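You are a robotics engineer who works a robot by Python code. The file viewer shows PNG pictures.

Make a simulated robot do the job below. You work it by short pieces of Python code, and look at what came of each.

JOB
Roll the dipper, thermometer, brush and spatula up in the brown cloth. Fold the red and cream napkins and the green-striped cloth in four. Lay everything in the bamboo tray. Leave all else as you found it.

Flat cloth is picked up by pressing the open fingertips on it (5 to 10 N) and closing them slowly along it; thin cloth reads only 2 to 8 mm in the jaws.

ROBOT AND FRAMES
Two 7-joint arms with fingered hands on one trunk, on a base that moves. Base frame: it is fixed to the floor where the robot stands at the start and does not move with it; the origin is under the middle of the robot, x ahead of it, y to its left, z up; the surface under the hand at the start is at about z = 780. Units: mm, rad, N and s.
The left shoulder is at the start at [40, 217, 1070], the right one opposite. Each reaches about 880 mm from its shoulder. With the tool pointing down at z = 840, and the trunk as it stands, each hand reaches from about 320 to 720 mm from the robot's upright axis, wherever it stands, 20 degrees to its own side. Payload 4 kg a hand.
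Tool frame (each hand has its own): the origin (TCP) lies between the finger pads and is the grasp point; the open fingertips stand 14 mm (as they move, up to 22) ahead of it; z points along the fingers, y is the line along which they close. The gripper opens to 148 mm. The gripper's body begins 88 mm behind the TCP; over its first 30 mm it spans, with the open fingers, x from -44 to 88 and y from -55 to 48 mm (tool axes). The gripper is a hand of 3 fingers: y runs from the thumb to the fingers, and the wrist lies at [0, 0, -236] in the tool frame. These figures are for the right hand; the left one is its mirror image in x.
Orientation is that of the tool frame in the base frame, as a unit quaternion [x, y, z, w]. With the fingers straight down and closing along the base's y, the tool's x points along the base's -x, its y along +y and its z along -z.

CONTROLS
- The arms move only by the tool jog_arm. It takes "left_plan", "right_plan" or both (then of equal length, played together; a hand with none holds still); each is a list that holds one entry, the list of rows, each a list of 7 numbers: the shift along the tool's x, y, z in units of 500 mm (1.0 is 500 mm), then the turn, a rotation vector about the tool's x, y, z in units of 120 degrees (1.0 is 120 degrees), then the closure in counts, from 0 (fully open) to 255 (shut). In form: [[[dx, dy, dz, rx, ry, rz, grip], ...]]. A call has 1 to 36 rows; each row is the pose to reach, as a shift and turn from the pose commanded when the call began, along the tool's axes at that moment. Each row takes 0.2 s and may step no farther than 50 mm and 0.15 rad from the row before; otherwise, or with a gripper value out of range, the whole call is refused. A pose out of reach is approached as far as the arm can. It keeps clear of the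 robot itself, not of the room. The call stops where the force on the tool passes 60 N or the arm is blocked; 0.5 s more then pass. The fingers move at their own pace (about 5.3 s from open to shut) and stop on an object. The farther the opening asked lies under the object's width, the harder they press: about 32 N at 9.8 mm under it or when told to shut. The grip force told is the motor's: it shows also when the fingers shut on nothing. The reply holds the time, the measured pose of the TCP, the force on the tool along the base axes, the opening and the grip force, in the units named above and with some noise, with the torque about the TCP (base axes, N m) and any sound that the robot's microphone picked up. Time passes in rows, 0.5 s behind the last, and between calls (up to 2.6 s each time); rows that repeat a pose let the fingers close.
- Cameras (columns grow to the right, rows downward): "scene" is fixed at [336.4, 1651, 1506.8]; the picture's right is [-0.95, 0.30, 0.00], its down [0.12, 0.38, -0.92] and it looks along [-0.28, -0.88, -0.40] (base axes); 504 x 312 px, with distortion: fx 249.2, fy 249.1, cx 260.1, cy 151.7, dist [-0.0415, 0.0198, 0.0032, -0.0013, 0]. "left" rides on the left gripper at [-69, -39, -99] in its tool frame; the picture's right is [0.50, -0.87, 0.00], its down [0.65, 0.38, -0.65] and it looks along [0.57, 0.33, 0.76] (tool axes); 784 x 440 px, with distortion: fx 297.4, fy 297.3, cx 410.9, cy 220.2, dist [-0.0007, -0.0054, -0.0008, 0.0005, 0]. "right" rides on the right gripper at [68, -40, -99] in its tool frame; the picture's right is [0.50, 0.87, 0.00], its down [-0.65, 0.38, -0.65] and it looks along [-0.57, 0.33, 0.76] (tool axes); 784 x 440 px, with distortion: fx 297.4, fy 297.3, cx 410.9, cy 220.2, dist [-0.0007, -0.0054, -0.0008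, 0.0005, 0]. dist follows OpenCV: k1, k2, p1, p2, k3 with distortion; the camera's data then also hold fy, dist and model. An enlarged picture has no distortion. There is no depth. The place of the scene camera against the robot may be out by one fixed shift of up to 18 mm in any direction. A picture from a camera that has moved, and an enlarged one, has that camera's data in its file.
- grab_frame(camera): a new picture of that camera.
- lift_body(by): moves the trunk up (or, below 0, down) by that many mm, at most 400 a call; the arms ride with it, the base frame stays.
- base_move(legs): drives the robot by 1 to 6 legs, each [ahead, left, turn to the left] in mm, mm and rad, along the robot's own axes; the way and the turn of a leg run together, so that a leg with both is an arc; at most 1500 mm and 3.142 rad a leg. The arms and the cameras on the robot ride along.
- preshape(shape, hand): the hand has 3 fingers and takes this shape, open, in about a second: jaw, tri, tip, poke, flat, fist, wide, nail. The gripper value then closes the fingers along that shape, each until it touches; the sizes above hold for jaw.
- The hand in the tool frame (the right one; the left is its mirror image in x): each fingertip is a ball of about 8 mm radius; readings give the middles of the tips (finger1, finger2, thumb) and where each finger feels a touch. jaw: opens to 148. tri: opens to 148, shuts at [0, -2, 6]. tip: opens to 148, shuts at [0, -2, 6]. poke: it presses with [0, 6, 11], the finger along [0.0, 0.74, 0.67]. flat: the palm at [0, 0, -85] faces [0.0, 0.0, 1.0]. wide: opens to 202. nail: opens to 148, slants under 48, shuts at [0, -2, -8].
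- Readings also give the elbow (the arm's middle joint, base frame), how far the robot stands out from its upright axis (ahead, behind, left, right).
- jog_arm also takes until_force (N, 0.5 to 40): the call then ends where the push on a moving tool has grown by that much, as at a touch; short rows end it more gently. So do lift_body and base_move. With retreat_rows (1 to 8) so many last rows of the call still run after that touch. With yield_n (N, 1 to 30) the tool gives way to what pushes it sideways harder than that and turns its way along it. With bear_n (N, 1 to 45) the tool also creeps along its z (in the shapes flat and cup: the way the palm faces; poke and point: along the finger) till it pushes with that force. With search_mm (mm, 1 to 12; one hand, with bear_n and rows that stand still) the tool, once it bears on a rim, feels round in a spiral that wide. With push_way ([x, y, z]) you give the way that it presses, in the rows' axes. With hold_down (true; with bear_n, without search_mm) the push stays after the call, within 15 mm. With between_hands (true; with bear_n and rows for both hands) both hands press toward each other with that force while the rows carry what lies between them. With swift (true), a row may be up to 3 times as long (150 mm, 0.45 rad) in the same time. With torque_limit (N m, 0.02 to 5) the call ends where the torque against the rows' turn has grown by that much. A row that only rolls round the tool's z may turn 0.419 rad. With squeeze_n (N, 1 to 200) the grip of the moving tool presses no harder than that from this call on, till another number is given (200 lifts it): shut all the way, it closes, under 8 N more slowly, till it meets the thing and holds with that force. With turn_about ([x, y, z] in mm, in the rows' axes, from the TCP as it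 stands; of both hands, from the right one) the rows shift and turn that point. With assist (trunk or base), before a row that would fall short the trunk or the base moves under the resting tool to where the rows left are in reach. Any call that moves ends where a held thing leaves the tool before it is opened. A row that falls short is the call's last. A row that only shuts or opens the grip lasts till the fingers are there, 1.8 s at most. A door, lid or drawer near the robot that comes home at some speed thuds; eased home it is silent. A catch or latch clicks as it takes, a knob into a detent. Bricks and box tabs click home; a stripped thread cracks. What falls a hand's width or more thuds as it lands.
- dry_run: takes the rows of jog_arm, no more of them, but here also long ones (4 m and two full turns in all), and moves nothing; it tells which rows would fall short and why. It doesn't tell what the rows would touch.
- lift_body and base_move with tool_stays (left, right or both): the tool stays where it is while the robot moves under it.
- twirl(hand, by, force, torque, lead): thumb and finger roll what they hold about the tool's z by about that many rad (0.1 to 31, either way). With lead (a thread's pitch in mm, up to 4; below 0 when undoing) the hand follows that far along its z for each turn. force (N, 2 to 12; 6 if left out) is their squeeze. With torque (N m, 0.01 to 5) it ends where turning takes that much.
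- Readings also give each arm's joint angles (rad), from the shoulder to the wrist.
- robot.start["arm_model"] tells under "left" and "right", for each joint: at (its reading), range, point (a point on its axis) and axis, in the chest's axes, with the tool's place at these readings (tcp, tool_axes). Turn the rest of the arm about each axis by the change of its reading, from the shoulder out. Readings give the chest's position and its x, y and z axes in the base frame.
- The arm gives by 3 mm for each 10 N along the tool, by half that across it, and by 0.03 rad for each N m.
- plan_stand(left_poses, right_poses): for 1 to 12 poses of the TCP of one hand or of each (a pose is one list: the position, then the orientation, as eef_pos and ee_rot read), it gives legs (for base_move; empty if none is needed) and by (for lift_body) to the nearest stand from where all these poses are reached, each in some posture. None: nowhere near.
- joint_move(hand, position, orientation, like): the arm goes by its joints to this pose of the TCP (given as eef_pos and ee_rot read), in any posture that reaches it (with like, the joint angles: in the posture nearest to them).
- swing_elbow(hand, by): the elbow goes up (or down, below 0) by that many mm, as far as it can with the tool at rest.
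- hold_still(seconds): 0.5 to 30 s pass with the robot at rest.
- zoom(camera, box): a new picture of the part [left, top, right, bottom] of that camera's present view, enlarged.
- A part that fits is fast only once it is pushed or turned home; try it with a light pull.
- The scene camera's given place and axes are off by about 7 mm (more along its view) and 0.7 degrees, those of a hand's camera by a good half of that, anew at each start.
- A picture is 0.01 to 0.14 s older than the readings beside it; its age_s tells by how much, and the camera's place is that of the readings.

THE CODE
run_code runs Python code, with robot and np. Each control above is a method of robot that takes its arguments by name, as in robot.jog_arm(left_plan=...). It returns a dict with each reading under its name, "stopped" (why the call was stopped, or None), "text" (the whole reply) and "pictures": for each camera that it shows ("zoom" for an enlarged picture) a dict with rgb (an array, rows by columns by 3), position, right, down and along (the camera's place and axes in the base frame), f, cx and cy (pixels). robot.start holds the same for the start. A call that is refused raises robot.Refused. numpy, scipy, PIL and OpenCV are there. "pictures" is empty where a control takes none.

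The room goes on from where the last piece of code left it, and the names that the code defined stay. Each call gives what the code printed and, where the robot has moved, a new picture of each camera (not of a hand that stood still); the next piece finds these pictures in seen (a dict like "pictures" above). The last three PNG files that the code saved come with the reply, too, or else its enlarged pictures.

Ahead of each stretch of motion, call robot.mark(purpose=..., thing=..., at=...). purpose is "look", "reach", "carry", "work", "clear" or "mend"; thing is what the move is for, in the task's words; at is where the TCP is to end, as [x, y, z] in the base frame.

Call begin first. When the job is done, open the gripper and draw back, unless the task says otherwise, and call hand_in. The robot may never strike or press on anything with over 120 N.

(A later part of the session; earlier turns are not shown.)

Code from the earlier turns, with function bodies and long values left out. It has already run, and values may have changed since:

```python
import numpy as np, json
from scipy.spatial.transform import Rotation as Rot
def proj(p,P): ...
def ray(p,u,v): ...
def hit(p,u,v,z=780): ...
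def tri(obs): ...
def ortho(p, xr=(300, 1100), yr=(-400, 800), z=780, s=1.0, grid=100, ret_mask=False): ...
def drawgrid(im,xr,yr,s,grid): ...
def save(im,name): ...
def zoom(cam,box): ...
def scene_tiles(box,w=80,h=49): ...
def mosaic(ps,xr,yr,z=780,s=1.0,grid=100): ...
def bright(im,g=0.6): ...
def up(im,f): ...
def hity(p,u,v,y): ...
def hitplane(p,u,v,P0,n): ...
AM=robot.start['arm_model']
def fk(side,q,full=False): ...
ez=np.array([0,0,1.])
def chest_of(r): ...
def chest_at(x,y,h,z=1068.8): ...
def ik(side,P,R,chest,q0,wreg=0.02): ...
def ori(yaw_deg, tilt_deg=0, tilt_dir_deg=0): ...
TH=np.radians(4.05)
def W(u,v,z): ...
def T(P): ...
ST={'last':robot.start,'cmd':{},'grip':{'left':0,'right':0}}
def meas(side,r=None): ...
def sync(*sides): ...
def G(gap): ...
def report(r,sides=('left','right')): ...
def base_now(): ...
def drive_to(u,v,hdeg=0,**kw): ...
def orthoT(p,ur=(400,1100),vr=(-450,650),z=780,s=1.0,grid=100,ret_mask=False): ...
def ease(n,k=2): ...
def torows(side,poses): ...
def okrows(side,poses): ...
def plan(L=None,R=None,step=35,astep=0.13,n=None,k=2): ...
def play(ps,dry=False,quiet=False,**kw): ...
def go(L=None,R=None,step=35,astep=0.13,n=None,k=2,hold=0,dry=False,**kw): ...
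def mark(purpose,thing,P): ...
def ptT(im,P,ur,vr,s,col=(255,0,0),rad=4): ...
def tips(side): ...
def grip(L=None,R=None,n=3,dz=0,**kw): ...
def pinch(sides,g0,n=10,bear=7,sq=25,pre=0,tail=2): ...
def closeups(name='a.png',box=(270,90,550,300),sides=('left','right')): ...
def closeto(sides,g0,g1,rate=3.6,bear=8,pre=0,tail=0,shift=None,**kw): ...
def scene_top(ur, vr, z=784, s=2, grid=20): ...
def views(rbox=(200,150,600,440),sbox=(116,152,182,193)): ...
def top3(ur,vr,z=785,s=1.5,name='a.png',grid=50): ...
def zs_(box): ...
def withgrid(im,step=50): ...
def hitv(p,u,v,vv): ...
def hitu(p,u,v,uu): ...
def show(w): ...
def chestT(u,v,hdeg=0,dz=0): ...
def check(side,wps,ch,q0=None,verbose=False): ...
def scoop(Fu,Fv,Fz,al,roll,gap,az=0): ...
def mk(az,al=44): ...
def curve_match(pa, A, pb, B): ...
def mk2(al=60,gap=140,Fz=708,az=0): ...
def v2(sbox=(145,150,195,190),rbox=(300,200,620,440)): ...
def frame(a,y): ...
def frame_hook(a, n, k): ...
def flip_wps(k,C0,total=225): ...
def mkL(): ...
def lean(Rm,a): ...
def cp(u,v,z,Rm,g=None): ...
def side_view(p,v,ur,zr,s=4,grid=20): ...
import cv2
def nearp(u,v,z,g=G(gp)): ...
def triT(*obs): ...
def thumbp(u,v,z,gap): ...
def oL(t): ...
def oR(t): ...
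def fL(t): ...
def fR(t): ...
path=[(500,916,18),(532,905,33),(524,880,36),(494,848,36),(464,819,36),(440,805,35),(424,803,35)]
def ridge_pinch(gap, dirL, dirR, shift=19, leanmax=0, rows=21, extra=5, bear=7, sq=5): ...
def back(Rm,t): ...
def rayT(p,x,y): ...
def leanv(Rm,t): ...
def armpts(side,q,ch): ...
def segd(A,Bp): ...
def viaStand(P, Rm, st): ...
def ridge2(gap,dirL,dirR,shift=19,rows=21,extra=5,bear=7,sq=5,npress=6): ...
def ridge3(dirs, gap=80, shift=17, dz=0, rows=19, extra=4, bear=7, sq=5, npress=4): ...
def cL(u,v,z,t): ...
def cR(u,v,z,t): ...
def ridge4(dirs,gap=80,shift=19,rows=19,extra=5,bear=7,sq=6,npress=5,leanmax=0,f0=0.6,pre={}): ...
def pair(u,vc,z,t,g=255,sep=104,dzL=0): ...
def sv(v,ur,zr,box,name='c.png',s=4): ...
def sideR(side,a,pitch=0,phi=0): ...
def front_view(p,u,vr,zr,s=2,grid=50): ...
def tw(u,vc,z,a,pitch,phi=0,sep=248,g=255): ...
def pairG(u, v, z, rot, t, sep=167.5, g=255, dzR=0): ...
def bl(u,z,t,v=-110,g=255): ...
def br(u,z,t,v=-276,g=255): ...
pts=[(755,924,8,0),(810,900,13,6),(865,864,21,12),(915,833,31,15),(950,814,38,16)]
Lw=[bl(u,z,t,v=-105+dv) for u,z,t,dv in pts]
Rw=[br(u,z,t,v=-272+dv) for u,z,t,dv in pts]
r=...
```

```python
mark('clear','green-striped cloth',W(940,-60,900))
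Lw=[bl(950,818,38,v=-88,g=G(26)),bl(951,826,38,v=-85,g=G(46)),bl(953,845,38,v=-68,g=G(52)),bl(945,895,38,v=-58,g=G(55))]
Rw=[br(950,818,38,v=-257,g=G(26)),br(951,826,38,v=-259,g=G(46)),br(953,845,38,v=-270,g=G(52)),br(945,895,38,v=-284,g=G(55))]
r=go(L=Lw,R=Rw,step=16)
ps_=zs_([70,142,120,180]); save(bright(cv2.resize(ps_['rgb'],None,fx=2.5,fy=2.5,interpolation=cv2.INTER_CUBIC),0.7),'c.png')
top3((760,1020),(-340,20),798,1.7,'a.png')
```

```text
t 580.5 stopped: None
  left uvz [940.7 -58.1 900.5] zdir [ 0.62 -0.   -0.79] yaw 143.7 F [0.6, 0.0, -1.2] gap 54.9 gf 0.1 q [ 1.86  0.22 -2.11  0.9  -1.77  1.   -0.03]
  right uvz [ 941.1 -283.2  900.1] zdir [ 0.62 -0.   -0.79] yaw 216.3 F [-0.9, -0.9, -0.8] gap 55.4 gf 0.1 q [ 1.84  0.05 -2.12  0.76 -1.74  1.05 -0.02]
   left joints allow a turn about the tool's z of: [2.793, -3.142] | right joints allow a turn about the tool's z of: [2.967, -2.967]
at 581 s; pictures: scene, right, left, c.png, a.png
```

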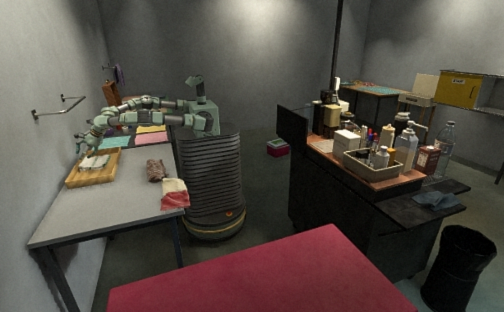

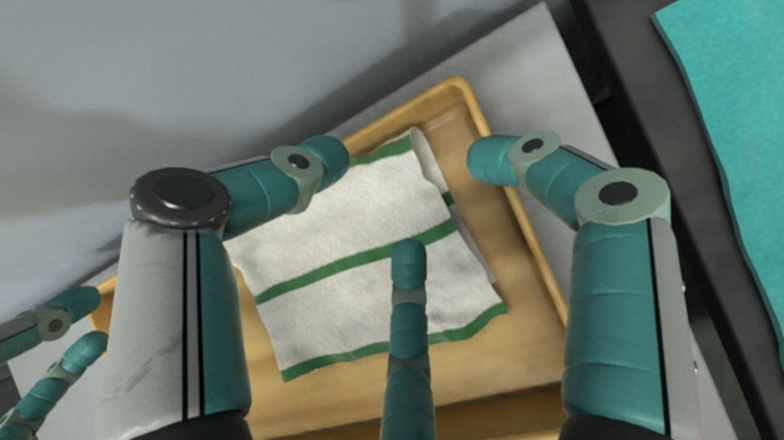

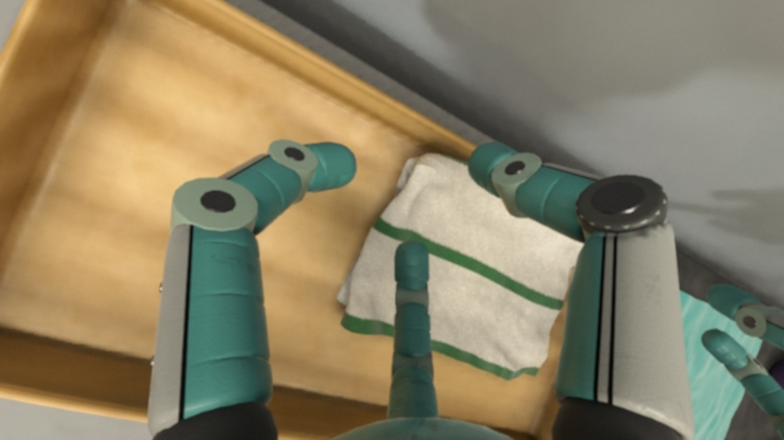

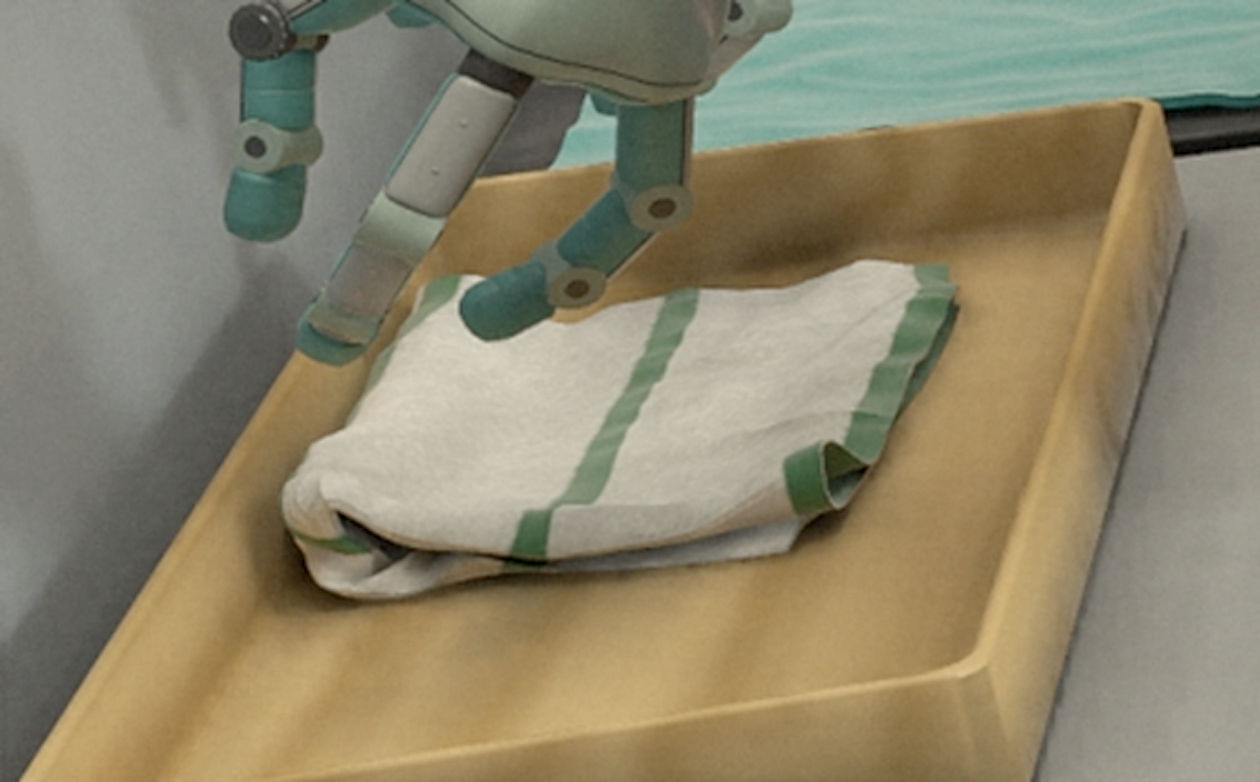

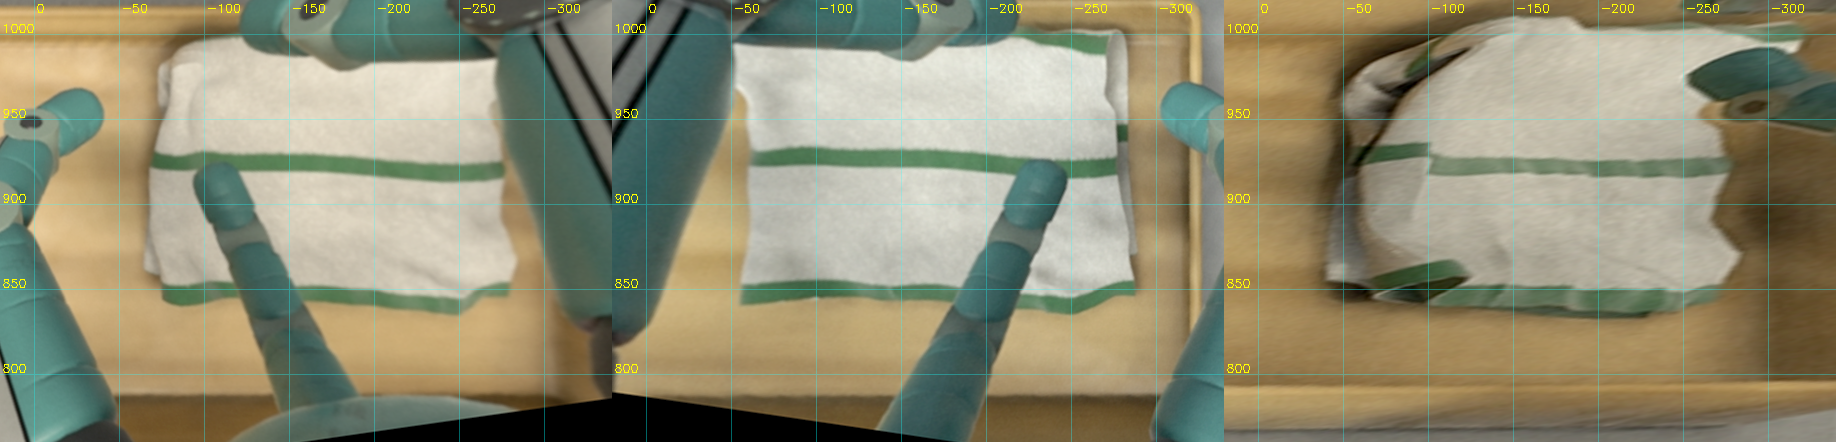

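```python
def pickR(t,psi,rot=0):
    # thumb above/far, two fingers below; lean t; psi turns the hand in the cloth's plane (fingers toward -v before rot); rot turns all about the vertical
    Rm=back(ori(180),t)
    best=None
    for sg in(1,-1):
        Q=Rm@Rot.from_rotvec([0,sg*np.radians(psi),0]).as_matrix()
        if best is None or T(Q[:,2])[1]<T(best[:,2])[1]: best=Q
    return Rot.from_rotvec(ez*np.radians(rot)).as_matrix()@best
def seq(side,wps,ch,q0=None,step=40,verbose=True,start=None):
    sv_=ST['cmd'][side]
    if start is not None: ST['cmd'][side]=start
    ps=plan(**{('L' if side=='left' else 'R'):wps},step=step,astep=0.2)[side] if False else [path(side,wps)[0](t) for t in np.linspace(0,1,8*len(wps)+1)]
    ST['cmd'][side]=sv_
    q=np.array(q0 if q0 is not None else ST['last'][side+'_joint angles']); rg=np.array(AM[side]['range']); worst=0;mm=9
    for i,w in enumerate(ps):
        q,e,er=ik(side,w[0],w[1],ch,q); worst=max(worst,e+100*er); mm=min(mm,np.minimum(q-rg[:,0],rg[:,1]-q).min())
        if verbose and i%4==0: print('  ',T(w[0]).round(0),q.round(2),round(e,1),round(er,2),'elbow',armpts(side,q,ch)[1].round(0))
    return round(worst,1),round(mm,2)
for st,psi in (((150,-205,0),32),((150,-205,-20),14)):
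    ch=chestT(*st,-35); print(st)
    wps=[cp(700,150,960,pickR(45,psi),None),cp(420,300,880,pickR(55,psi),None),cp(350,315,790,pickR(65,psi),None),cp(402,315,778,pickR(65,psi),None),cp(420,315,930,pickR(35,psi),None),cp(700,280,940,pickR(25,psi,45),None),cp(926,190,925,pickR(35,psi,90),None),cp(926,40,860,pickR(40,psi,90),None),cp(926,-65,830,pickR(42,psi,90),None)]
    print(seq('left',wps,ch))
```

```text
(150, -205, 0)
   [941. -58. 900.] [ 1.83  0.2  -2.1   0.84 -1.74  1.01 -0.08] 0.0 0.0 elbow [ 544.   59. 1116.]
   [872.  12. 934.] [ 1.97  0.59 -2.05  1.33 -1.75  0.92  0.09] 0.0 0.0 elbow [ 488.  193. 1146.]
   [798.  77. 954.] [ 2.02  0.94 -1.98  1.59 -1.63  0.89  0.05] 0.0 0.0 elbow [ 410.  289. 1129.]
   [722. 135. 963.] [ 2.03  1.25 -1.92  1.74 -1.43  0.91 -0.12] 0.0 0.0 elbow [ 320.  349. 1089.]
   [640. 190. 959.] [ 2.06  1.55 -1.88  1.88 -1.37  1.02 -0.3 ] 0.0 0.0 elbow [ 226.  376. 1044.]
   [550. 243. 940.] [ 2.07  1.86 -1.81  1.96 -1.37  1.19 -0.56] 0.0 0.0 elbow [128. 370. 992.]
   [464. 286. 908.] [ 2.05  2.12 -1.77  1.95 -1.34  1.35 -0.89] 0.0 0.0 elbow [ 45. 338. 953.]
   [388. 310. 858.] [ 2.05  2.35 -1.83  1.89 -1.3   1.47 -1.26] 0.0 0.0 elbow [-16. 290. 918.]
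   [359. 318. 786.] [ 2.15  2.48 -2.01  1.75 -1.29  1.51 -1.61] 0.0 0.0 elbow [-30. 256. 874.]
   [407. 318. 837.] [ 2.08  2.28 -1.89  1.84 -1.37  1.48 -1.2 ] 0.0 0.0 elbow [  7. 308. 922.]
   [419. 318. 935.] [ 1.85  2.04 -1.47  1.81 -1.5   1.79 -0.85] 0.0 0.0 elbow [  57.  351. 1000.]
   [492. 311. 941.] [ 1.9   1.92 -1.52  1.89 -1.59  1.56 -0.32] 0.0 0.0 elbow [  99.  365. 1006.]
   [611. 295. 944.] [ 1.88  1.63 -1.58  1.83 -1.77  1.35  0.26] 0.0 0.0 elbow [ 199.  377. 1037.]
   [721. 276. 944.] [ 1.84  1.32 -1.62  1.67 -2.03  1.3   0.75] 0.0 0.0 elbow [ 305.  358. 1066.]
   [839. 245. 940.] [ 1.79  0.94 -1.68  1.37 -2.35  1.34  1.17] 0.0 0.0 elbow [ 425.  288. 1085.]
   [919. 200. 932.] [ 1.74  0.53 -1.75  0.9  -2.51  1.43  1.4 ] 0.0 0.0 elbow [ 517.  169. 1087.]
   [923. 127. 904.] [ 1.71  0.36 -1.82  0.88 -2.61  1.54  1.57] 0.0 0.0 elbow [ 540.  112. 1076.]
   [923.  27. 861.] [ 1.63  0.14 -1.87  0.78 -2.67  1.61  1.67] 0.0 0.0 elbow [ 556.   32. 1050.]
   [923. -68. 834.] [ 1.51 -0.25 -1.85  0.2  -2.65  1.5   1.56] 0.3 0.0 elbow [ 535. -108. 1005.]
(np.float64(0.4), np.float64(0.07))
(150, -205, -20)
   [941. -58. 900.] [ 2.05  0.75 -2.28  1.37 -2.02  1.04  0.27] 0.0 0.0 elbow [ 585.  114. 1148.]
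   [871.  12. 934.] [ 2.27  1.07 -2.32  1.72 -2.12  1.11  0.37] 0.0 0.0 elbow [ 519.  220. 1146.]
   [797.  76. 955.] [ 2.52  1.42 -2.32  1.96 -2.2   1.32  0.29] 0.0 0.0 elbow [ 441.  300. 1086.]
   [721. 134. 964.] [ 2.62  1.79 -2.08  2.12 -2.28  1.67  0.06] 0.0 0.0 elbow [372. 329. 981.]
   [639. 189. 960.] [ 2.53  2.07 -1.73  2.24 -2.28  1.9  -0.2 ] 0.0 0.0 elbow [301. 327. 910.]
   [549. 242. 940.] [ 2.42  2.35 -1.44  2.26 -2.17  1.99 -0.52] 0.0 0.0 elbow [210. 302. 860.]
   [462. 285. 908.] [ 2.63  2.54 -1.21  2.18 -2.47  2.56 -1.17] 0.0 0.0 elbow [201. 252. 792.]
   [387. 308. 857.] [ 2.57  2.54 -1.1   1.94 -2.67  2.83 -1.64] 59.5 0.1 elbow [186. 257. 802.]
   [360. 316. 786.] [ 2.57  2.54 -1.16  1.45 -2.76  2.83 -2.16] 106.3 0.21 elbow [188. 257. 801.]
   [407. 316. 839.] [ 2.57  2.54 -1.2   1.92 -2.76  2.83 -1.67] 47.3 0.1 elbow [189. 257. 801.]
   [419. 316. 935.] [ 2.26  2.41 -1.08  2.03 -2.6   2.83 -1.28] 0.0 0.0 elbow [160. 303. 884.]
   [493. 309. 941.] [ 2.39  2.24 -1.26  2.12 -2.81  2.83 -0.88] 0.0 0.0 elbow [229. 320. 891.]
   [612. 294. 945.] [ 2.54  1.99 -1.67  2.04 -2.83  2.54 -0.23] 0.0 0.0 elbow [317. 332. 932.]
   [721. 274. 945.] [ 2.72  1.7  -2.19  1.82 -2.72  2.19  0.41] 0.0 0.0 elbow [ 393.  325. 1007.]
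   [840. 244. 941.] [ 2.3   1.24 -2.24  1.44 -2.42  1.73  1.08] 0.0 0.0 elbow [ 488.  261. 1116.]
   [920. 200. 932.] [ 1.98  0.83 -2.18  0.9  -2.33  1.71  1.28] 0.0 0.0 elbow [ 582.  137. 1125.]
   [925. 126. 905.] [ 1.89  0.67 -2.2   0.88 -2.36  1.8   1.45] 0.0 0.0 elbow [ 606.   82. 1114.]
   [925.  27. 861.] [ 1.77  0.47 -2.2   0.81 -2.37  1.85  1.57] 0.0 0.0 elbow [ 624.    5. 1087.]
   [925. -69. 834.] [ 1.63  0.18 -2.19  0.44 -2.34  1.89  1.49] 0.0 0.0 elbow [ 617. -103. 1040.]
(np.float64(131.5), np.float64(0.03))
at 581 s; pictures: none, as the robot has not moved
```

```python
stP=(148,-205,20); stL=(150,-205,-25)
Rp=pickR(60,14)
ch=chestT(*stP,-35)
x0,y0,h0=base_now(); Rz=Rot.from_euler('z',TH+np.radians(20)-h0).as_matrix(); B0=np.array([x0,y0,0])
st0={s:(W(stP[0],stP[1],0)+Rz@(ST['cmd'][s][0]-B0),Rz@ST['cmd'][s][1]) for s in('left','right')}
Lw=[cp(660,380,935,pickR(45,10),G(62)),cp(430,470,900,pickR(55,14),G(70)),cp(350,478,830,Rp,G(72))]
Rw=[(W(760,-130,950),back(ori(215),22),G(60)),(W(560,-230,960),ori(225),G(70))]
a1=seq('left',Lw+[cp(350,472,785,Rp),cp(403,472,775,Rp),cp(420,472,950,pickR(35,14))],ch,start=st0['left'])
a2=seq('right',Rw,ch,start=st0['right'],verbose=False); print(a1,a2)
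if a1[0]<2 and a2[0]<2:
    mark('reach','red napkin',W(400,472,778))
    r=drive_to(*stP)
    r=go(L=Lw,R=Rw,dry=True)
    if 'every row is in reach' in r['text']:
        r=go(L=Lw,R=Rw)
        c=zs_([150,170,215,220]); save(bright(cv2.resize(c['rgb'],None,fx=2.5,fy=2.5,interpolation=cv2.INTER_CUBIC),0.7),'c.png')
```

```text
[839. 206. 900.] [ 1.84  0.21 -2.11  0.86 -1.75  1.   -0.06] 0.0 0.0 elbow [ 426.  181. 1117.]
   [791. 266. 919.] [ 1.88  0.47 -2.04  1.06 -1.68  0.94 -0.12] 0.0 0.0 elbow [ 368.  257. 1127.]
   [739. 319. 932.] [ 1.89  0.7  -1.96  1.17 -1.56  0.94 -0.29] 0.0 0.0 elbow [ 306.  311. 1118.]
   [683. 364. 938.] [ 1.87  0.9  -1.87  1.21 -1.41  0.98 -0.5 ] 0.0 0.0 elbow [ 246.  346. 1100.]
   [621. 400. 938.] [ 1.85  1.09 -1.82  1.28 -1.31  1.02 -0.66] 0.0 0.0 elbow [ 184.  368. 1082.]
   [551. 433. 931.] [ 1.83  1.28 -1.79  1.36 -1.25  1.05 -0.84] 0.0 0.0 elbow [ 117.  377. 1064.]
   [479. 459. 918.] [ 1.8   1.46 -1.77  1.4  -1.15  1.09 -1.05] 0.0 0.0 elbow [  55.  374. 1046.]
   [414. 473. 899.] [ 1.78  1.61 -1.79  1.42 -1.03  1.13 -1.26] 0.0 0.0 elbow [   2.  361. 1032.]
   [350. 479. 849.] [ 1.77  1.74 -1.95  1.42 -0.82  1.1  -1.57] 0.0 0.0 elbow [ -43.  344. 1017.]
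   [349. 473. 785.] [ 1.79  1.7  -2.22  1.38 -0.52  0.99 -1.84] 0.0 0.0 elbow [ -29.  349. 1013.]
   [404. 473. 783.] [ 1.8   1.55 -2.25  1.35 -0.53  0.9  -1.69] 0.0 0.0 elbow [  19.  366. 1024.]
   [414. 473. 840.] [ 1.99  1.54 -2.13  1.37 -1.1   1.13 -1.21] 0.0 0.0 elbow [  26.  368. 1036.]
   [417. 473. 955.] [ 2.26  1.4  -2.06  1.26 -1.51  1.65 -1.08] 0.0 0.0 elbow [  64.  372. 1081.]
(np.float64(0.0), np.float64(0.29)) (np.float64(0.0), np.float64(0.36))
base uv [ 146.5 -198.5] head 20.59
t 582.2 stopped: None
  left uvz [833.3 216.4 900.6] zdir [ 0.57  0.22 -0.79] yaw 164.7 F [0.3, 0.2, -1.2] gap 54.9 gf 0.0 q [ 1.86  0.22 -2.11  0.9  -1.76  1.   -0.04]
  right uvz [914.5   5.7 900. ] zdir [ 0.58  0.22 -0.79] yaw 237.3 F [-1.1, -1.6, -0.1] gap 55.4 gf 0.0 q [ 1.84  0.05 -2.12  0.77 -1.74  1.05 -0.02]
DRY 20 every row is in reach
left fingertips at the last pose, as now bent (base frame): [[311.0, 532.0, 810.0], [302.0, 472.0, 817.0], [333.0, 503.0, 860.0]]
right fingertips at the last pose, as now bent (base frame): [[586.0, -222.0, 953.0], [541.0, -182.0, 953.0], [598.0, -162.0, 953.0]]
t 587.4 stopped: None
  left uvz [345.2 479.8 831.6] zdir [ 0.84 -0.24 -0.49] yaw 180.3 F [-1.1, 2.2, -1.3] gap 70.6 gf 0.0 q [ 1.65  1.72 -1.92  1.42 -0.69  1.06 -1.66]
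  right uvz [ 559.9 -228.8  958.9] zdir [ 0.   -0.01 -1.  ] yaw 225.1 F [-0.7, -0.4, -0.3] gap 69.7 gf 0.0 q [ 2.41  0.65 -2.09  2.12 -1.44  1.56  0.33]
   left joints allow a turn about the tool's z of: [1.396, -4.712] | right joints allow a turn about the tool's z of: [2.793, -3.316]
at 587 s; pictures: scene, right, left, c.png
```

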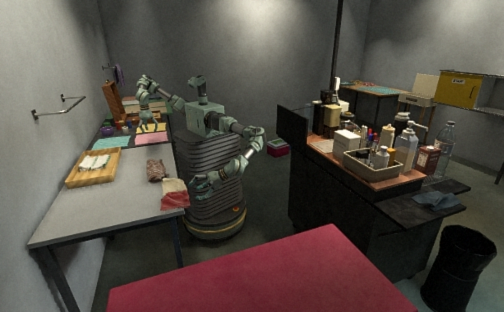

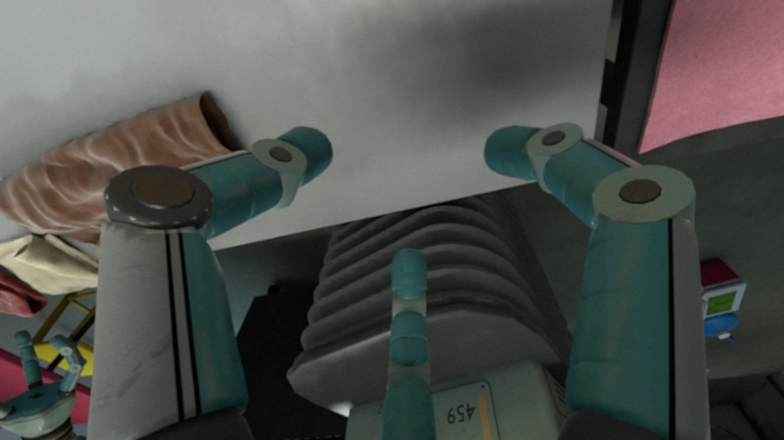

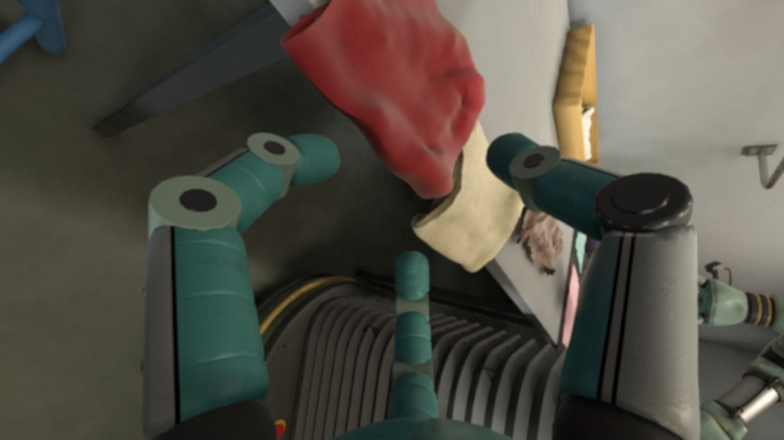

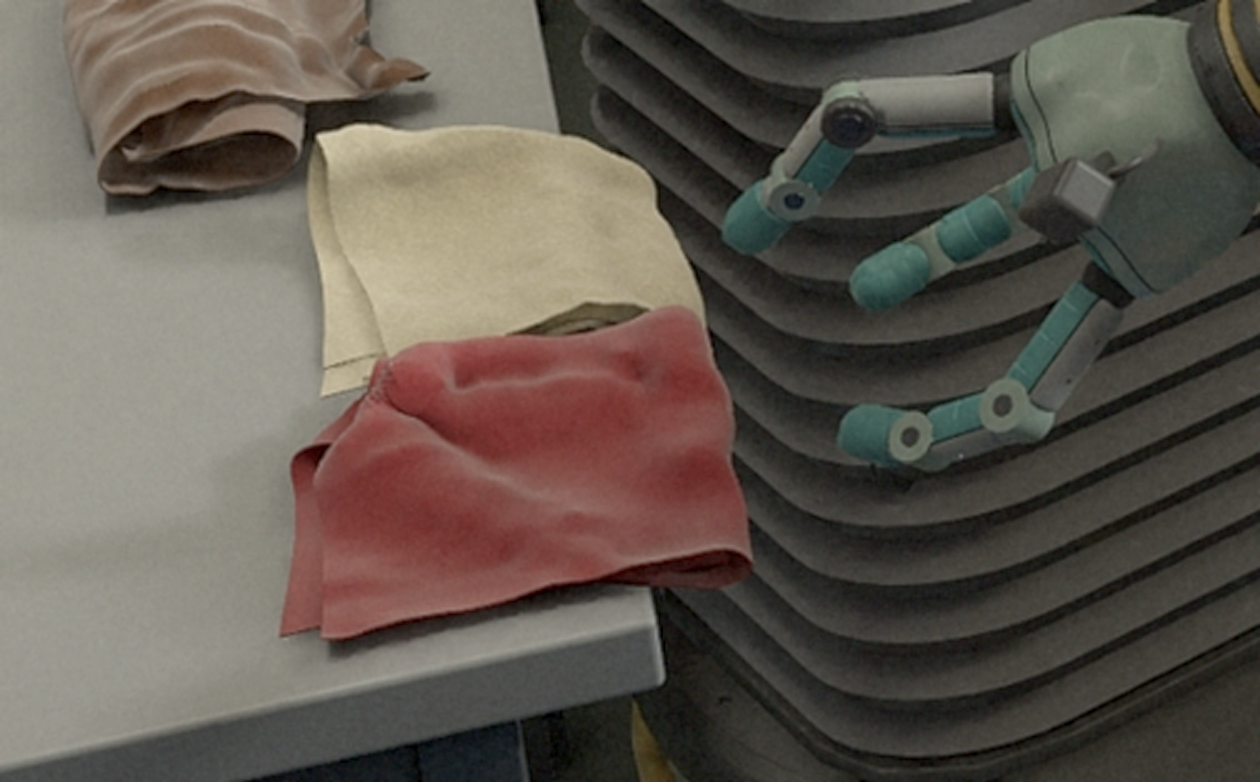

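```python
pl=robot.grab_frame(camera='left')['pictures']['left']
print('redL',triT((pl,284,42),(c,752/2.5,567/2.5)))
print('redR',triT((pl,432,197),(c,700/2.5,322/2.5)))
for x,y in((284,42),(310,75),(350,118),(385,165),(425,197)):
    print([ (lambda o,d:(o+d*(z-o[2])/d[2]).round(0))(*rayT(pl,x,y)) for z in (780,790)])
print('cream corner');
for x,y in((413,228),(470,270),(522,205)):
    o,d=rayT(pl,x,y); print([(o+d*(v-o[1])/d[1]).round(0) for v in (385,300,250)])
save(bright(side_view(c,540,(340,540),(720,860),s=5),0.7),'b.png')
a=zoom('left',[380,110,560,290]); save(bright(a['rgb'],0.8),'a.png')
```

```text
redL (array([389.2, 540.4, 780.2]), [np.float64(1.9289374025785744), np.float64(1.9289374025784816)])
redR (array([387.8, 419.2, 797.1]), [np.float64(0.5130410442296107), np.float64(0.5130410442298884)])
[array([392., 539., 780.]), array([384., 542., 790.])]
[array([390., 523., 780.]), array([383., 527., 790.])]
[array([392., 494., 780.]), array([384., 500., 790.])]
[array([388., 456., 780.]), array([381., 465., 790.])]
[array([396., 405., 780.]), array([388., 418., 790.])]
cream corner
[array([378., 385., 764.]), array([416., 300., 699.]), array([438., 250., 661.])]
[array([351., 385., 823.]), array([377., 300., 785.]), array([391., 250., 763.])]
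[array([404., 385., 847.]), array([454., 300., 820.]), array([483., 250., 805.])]
at 587 s; pictures: b.png, a.png
```

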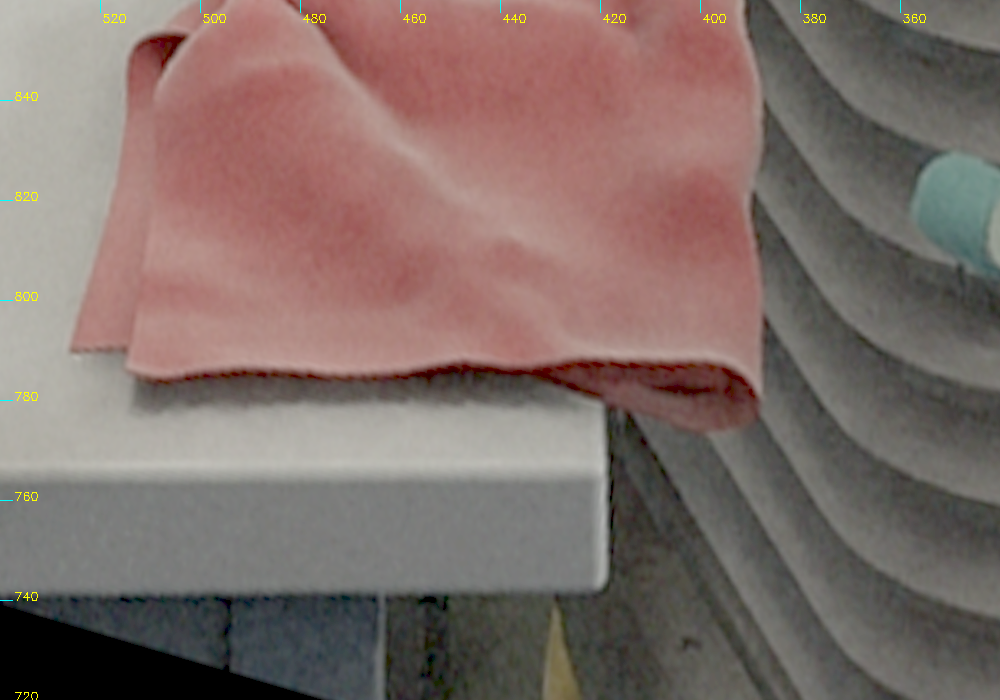

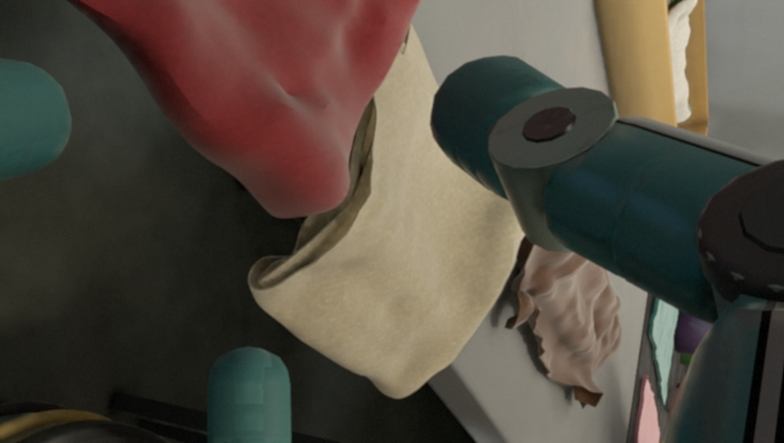

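```python
mark('reach','red napkin',W(402,474,778))
r=go(L=[cp(350,476,786,Rp,G(68)),cp(378,473,773,Rp,G(67)),cp(406,472,773,Rp,G(66))],step=18)
print([T(t).round(0) for t in tips('left')])
c=zs_([160,180,205,212]); save(bright(side_view(c,480,(340,540),(730,860),s=5),0.7),'b.png')
```

```text
t 589.5 stopped: None
  left uvz [400.8 473.6 774.2] zdir [ 0.84 -0.24 -0.48] yaw 180.5 F [-1.5, 2.3, -1.6] gap 67.5 gf 0.2 q [ 1.58  1.54 -2.09  1.34 -0.34  0.89 -1.87]
   left joints allow a turn about the tool's z of: [1.047, -4.887]
[array([403., 507., 748.]), array([388., 438., 758.]), array([427., 472., 807.])]
at 589 s; pictures: scene, left, b.png
```

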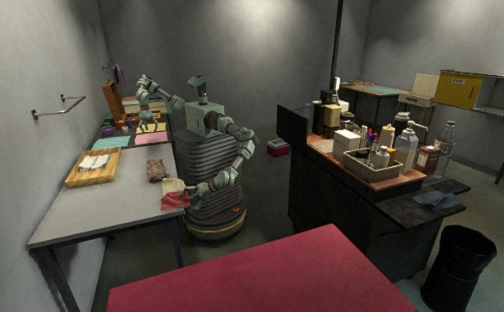

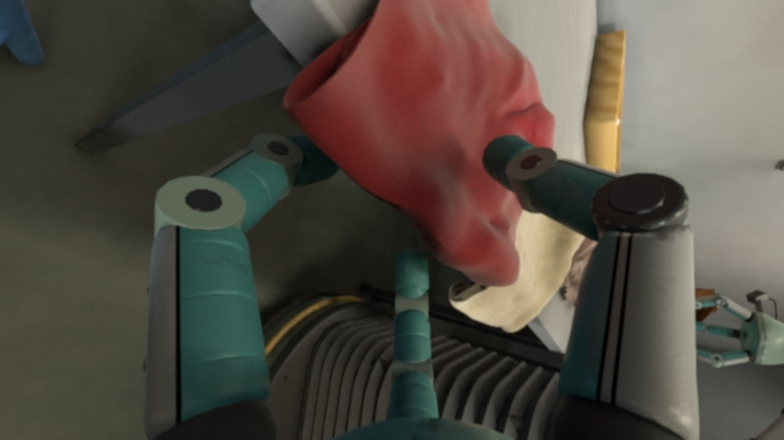

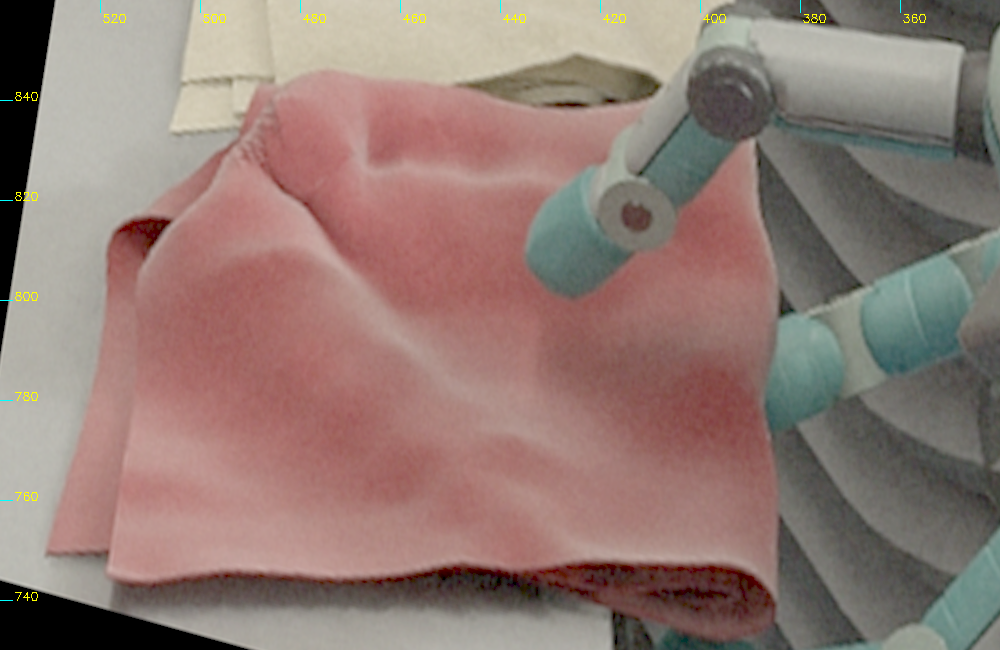

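```python
r=go(L=[cp(407,472,778,Rp,G(40)),cp(409,472,787,Rp,G(14)),cp(410,472,790,Rp,255)],hold=2,squeeze_n=12)
print([T(t).round(0) for t in tips('left')])
c=zs_([160,180,205,212]); save(bright(side_view(c,480,(340,540),(730,860),s=5),0.7),'b.png')
```

```text
t 593.2 stopped: None
  left uvz [405.7 473.5 791.4] zdir [ 0.84 -0.24 -0.48] yaw 180.5 F [-1.5, 2.5, -1.3] gap 6.7 gf 11.8 q [ 1.62  1.55 -2.06  1.36 -0.43  0.89 -1.77]
   left_mean force: [-1.49, 2.32, -1.31] | right_mean force: [-0.74, -0.47, -0.26] | left joints allow a turn about the tool's z of: [1.222, -4.712]
[array([408., 480., 786.]), array([405., 468., 787.]), array([416., 473., 798.])]
at 593 s; pictures: scene, left, b.png
```

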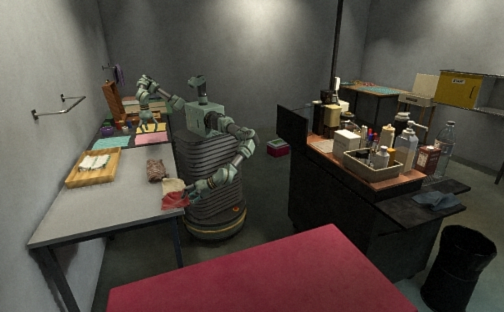

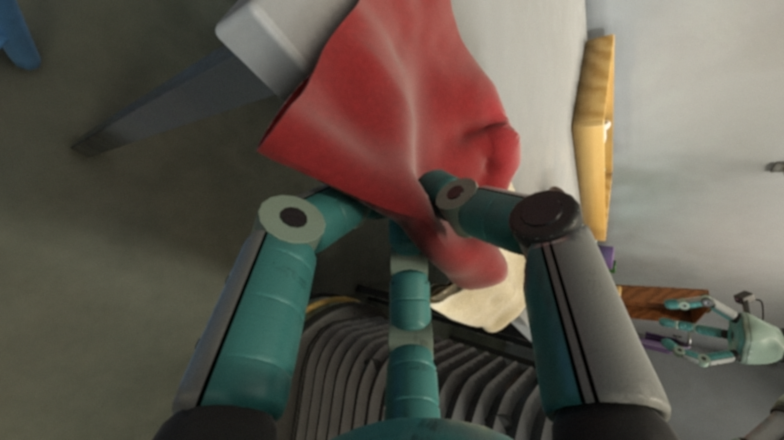

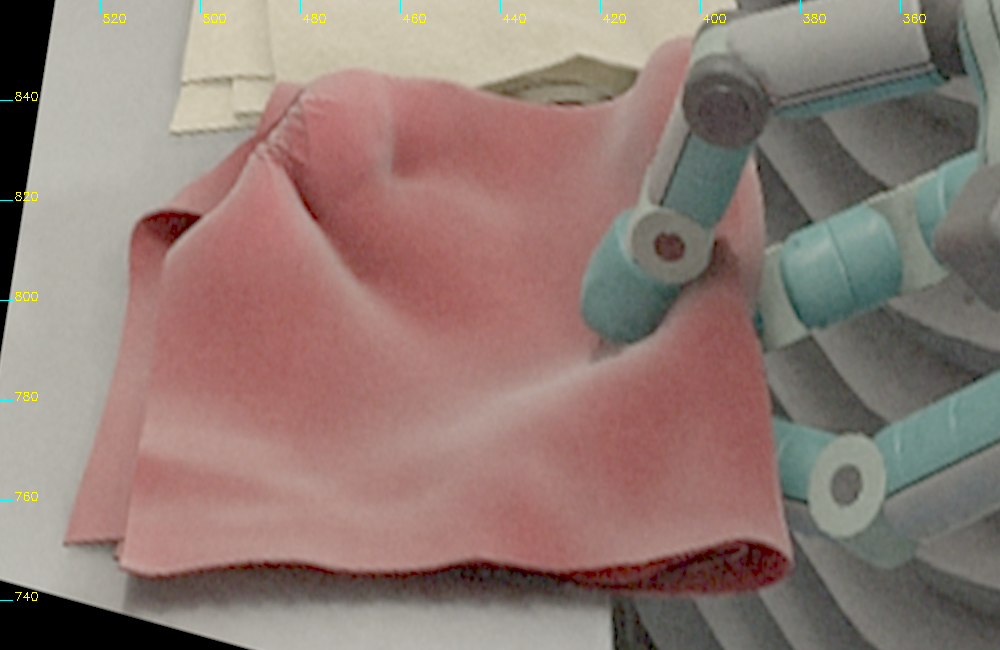

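```python
Pq,Rq=viaStand(*cp(926,215,935,pickR(35,14,90))[:2],stL)
Lw=[cp(422,474,835,pickR(52,14),255),cp(452,490,905,pickR(38,14,8),255),cp(450,560,940,pickR(28,14,65),255),(Pq,Rq,255)]
print(T(Pq)); a1=seq('left',Lw,chest_of(ST['last']))
r=go(L=Lw,dry=True,step=22,astep=0.12)
if 'every row is in reach' in r['text']:
    mark('carry','red napkin',W(926,212,940))
    r=go(L=Lw,step=22,astep=0.12)
    c=zs_([140,150,220,225]); save(bright(cv2.resize(c['rgb'],None,fx=2.5,fy=2.5,interpolation=cv2.INTER_CUBIC),0.7),'c.png')
```

```text
[390.96 646.32 939.77]
   [405. 473. 793.] [ 1.62  1.54 -2.06  1.35 -0.43  0.89 -1.78] 0.0 0.0 elbow [  11.  367. 1020.]
   [438. 483. 885.] [ 1.93  1.45 -1.93  1.35 -1.25  1.19 -1.  ] 0.0 0.0 elbow [  42.  374. 1047.]
   [448. 504. 923.] [ 2.07  1.38 -1.95  1.34 -1.54  1.31 -0.57] 0.0 0.0 elbow [  62.  375. 1069.]
   [448. 526. 938.] [ 2.14  1.36 -1.97  1.39 -1.78  1.33 -0.12] 0.0 0.0 elbow [  68.  375. 1079.]
   [448. 550. 945.] [ 2.16  1.29 -2.01  1.36 -1.97  1.41  0.26] 0.0 0.0 elbow [  88.  374. 1094.]
   [445. 573. 945.] [ 2.16  1.21 -2.05  1.34 -2.15  1.48  0.61] 0.0 0.0 elbow [ 111.  372. 1106.]
   [433. 597. 945.] [ 2.14  1.14 -2.1   1.28 -2.31  1.58  0.91] 0.0 0.0 elbow [ 137.  368. 1116.]
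   [414. 621. 943.] [ 2.1   1.04 -2.15  1.13 -2.4   1.69  1.13] 0.0 0.0 elbow [ 170.  362. 1123.]
   [391. 646. 940.] [ 2.01  0.91 -2.18  0.84 -2.41  1.78  1.24] 0.0 0.0 elbow [ 218.  350. 1119.]
DRY 27 every row is in reach
left fingertips at the last pose, as now bent (base frame): [[341.0, 668.0, 931.0], [349.0, 676.0, 934.0], [336.0, 681.0, 941.0]]
t 599.1 stopped: None
  left uvz [391.7 647.  938.7] zdir [-0.23  0.56 -0.8 ] yaw 315.6 F [1.8, -1.8, 0.6] gap 6.2 gf 12.3 q [ 2.02  0.94 -2.16  0.87 -2.44  1.8   1.25]
   left joints allow a turn about the tool's z of: [4.363, -1.92]
at 599 s; pictures: scene, left, c.png
```

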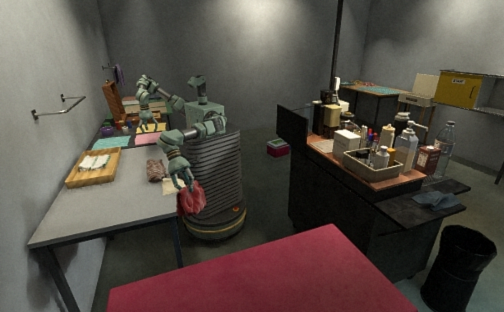

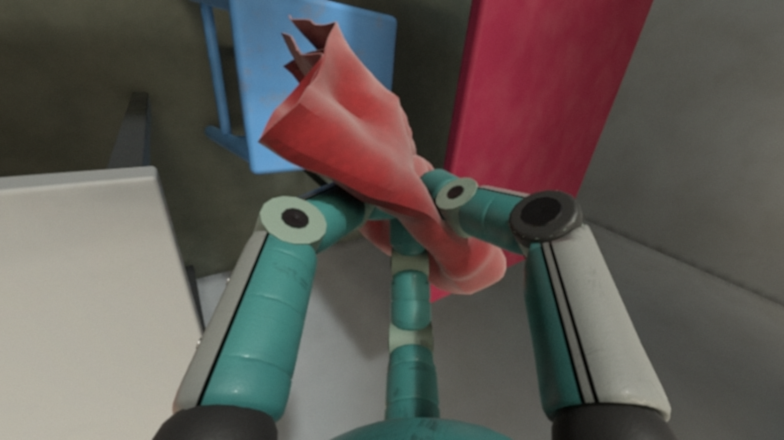

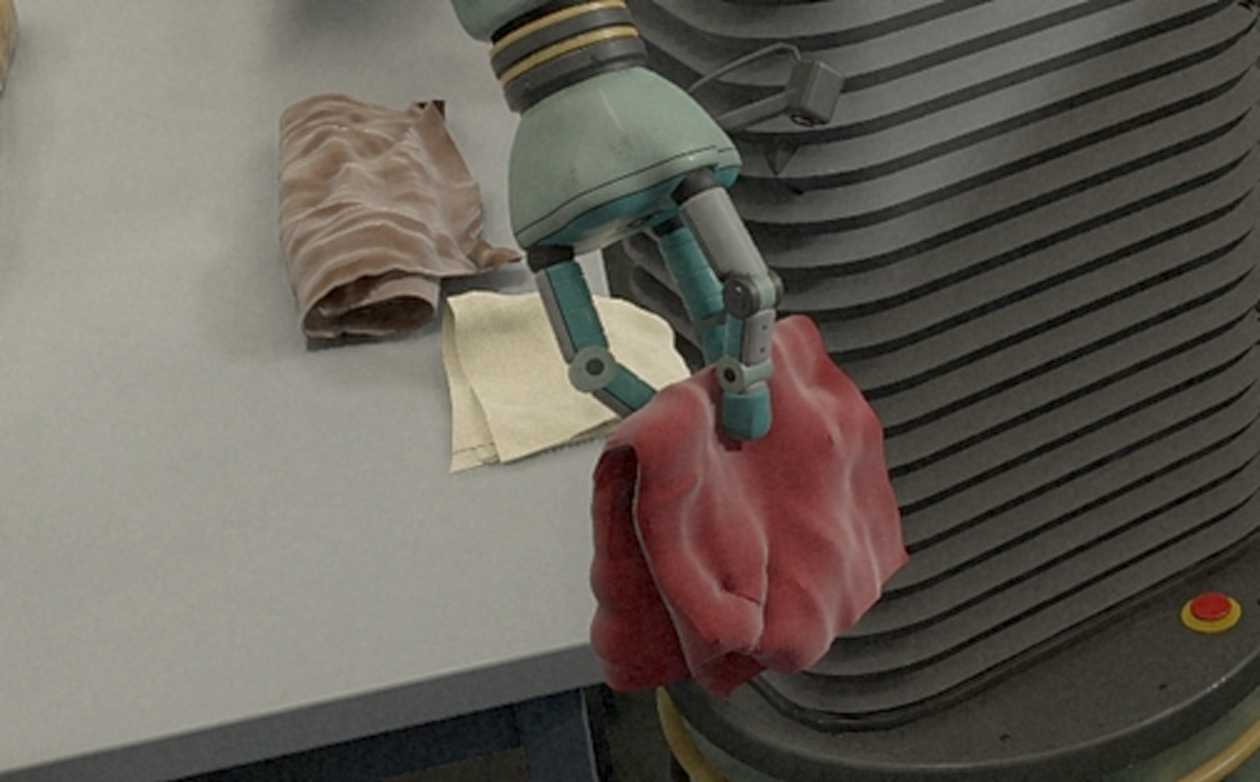

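```python
r=drive_to(*stL)
c=zs_([45,135,125,215]); save(bright(cv2.resize(c['rgb'],None,fx=2.5,fy=2.5,interpolation=cv2.INTER_CUBIC),0.7),'c.png')
top3((740,1060),(-150,330),830,1.25,'a.png')
```

```text
base uv [ 148.5 -213. ] head -25.71
t 602.2 stopped: None
  left uvz [937.9 194.2 938. ] zdir [ 0.25  0.55 -0.8 ] yaw 268.8 F [0.2, -2.4, 0.3] gap 6.2 gf 12.2 q [ 2.01  0.94 -2.16  0.87 -2.44  1.8   1.25]
  right uvz [ 415.6 -529.1  959.4] zdir [-0. -0. -1.] yaw 178.2 F [-1.4, 0.2, -0.8] gap 69.7 gf 0.0 q [ 2.42  0.65 -2.09  2.12 -1.44  1.56  0.33]
at 603 s; pictures: scene, right, left, c.png, a.png
```

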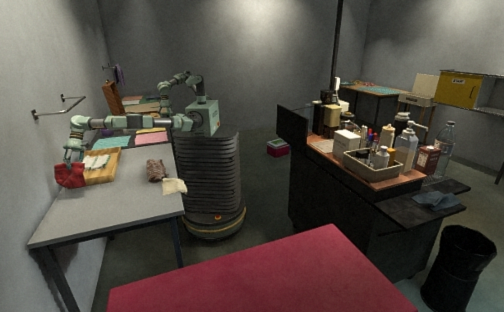

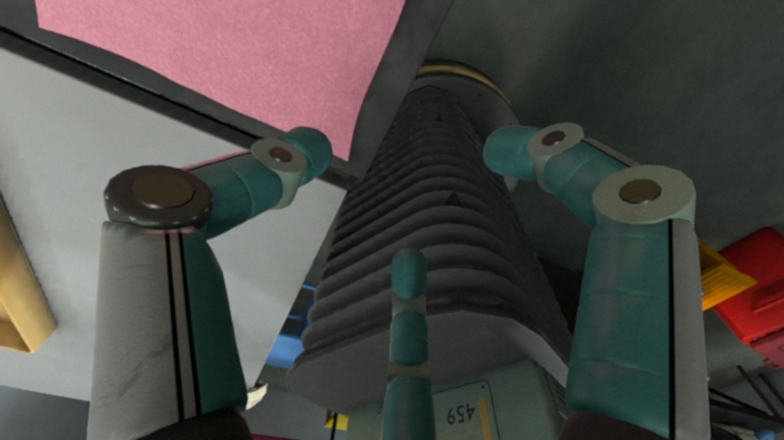

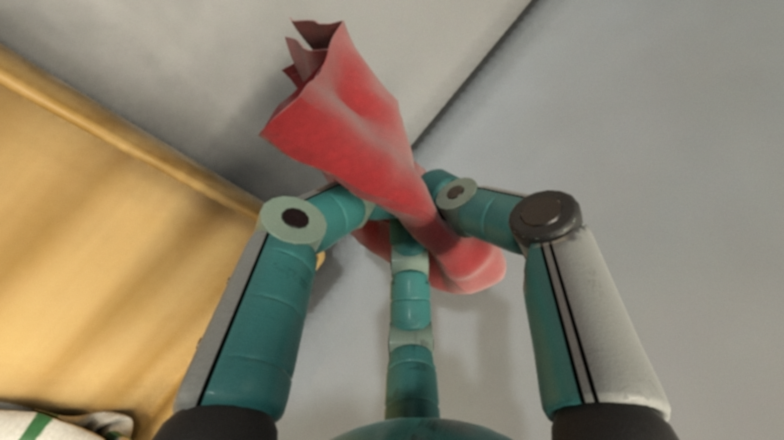

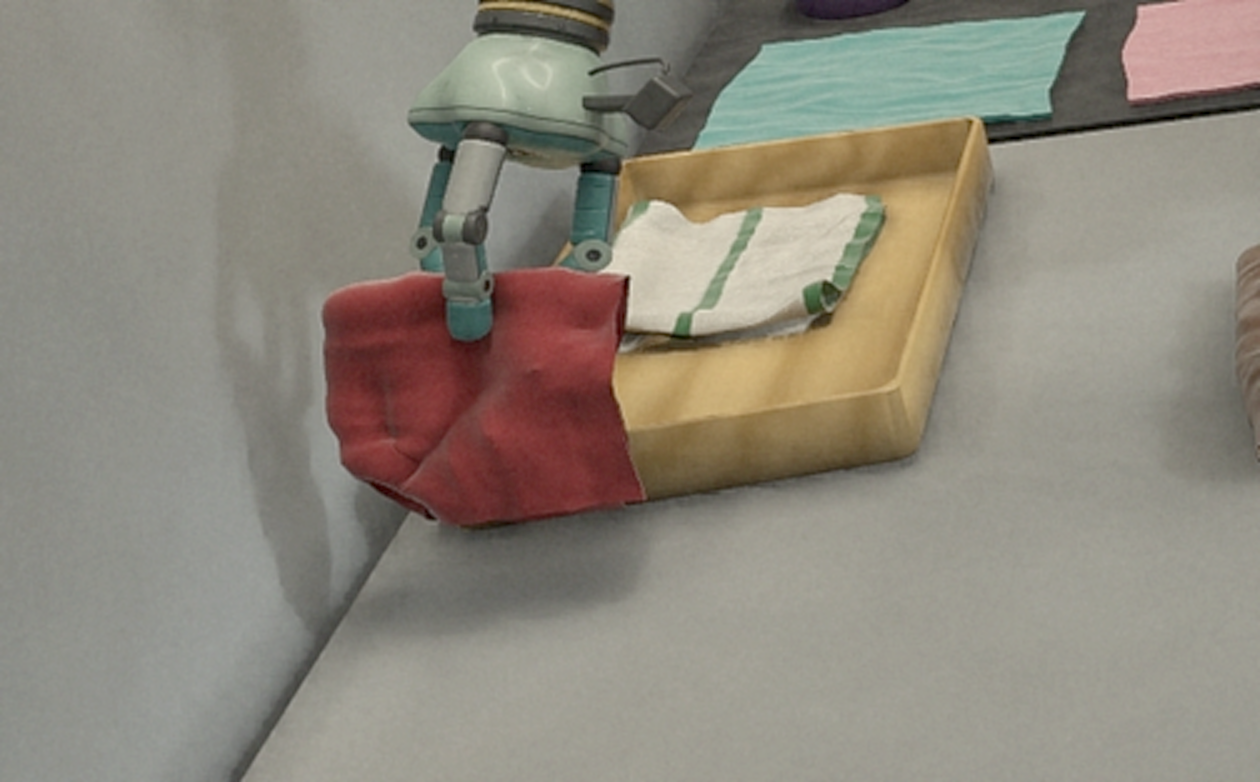

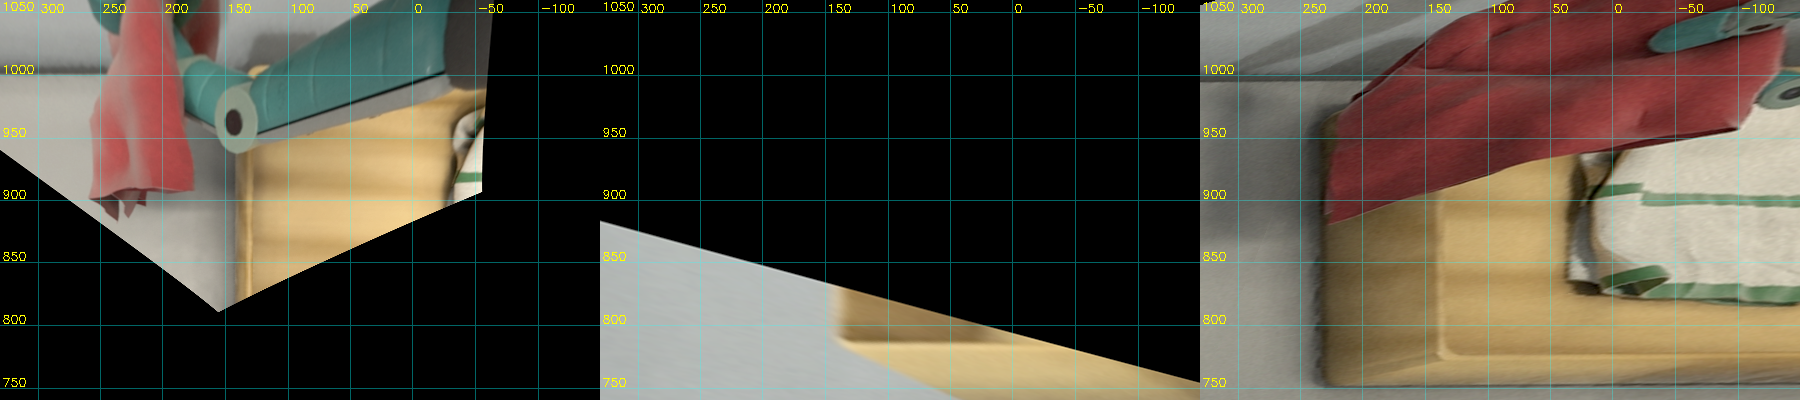

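```python
save(bright(side_view(c,210,(820,1060),(770,990),s=4),0.7),'b.png')
```

```text
at 603 s; pictures: b.png
```

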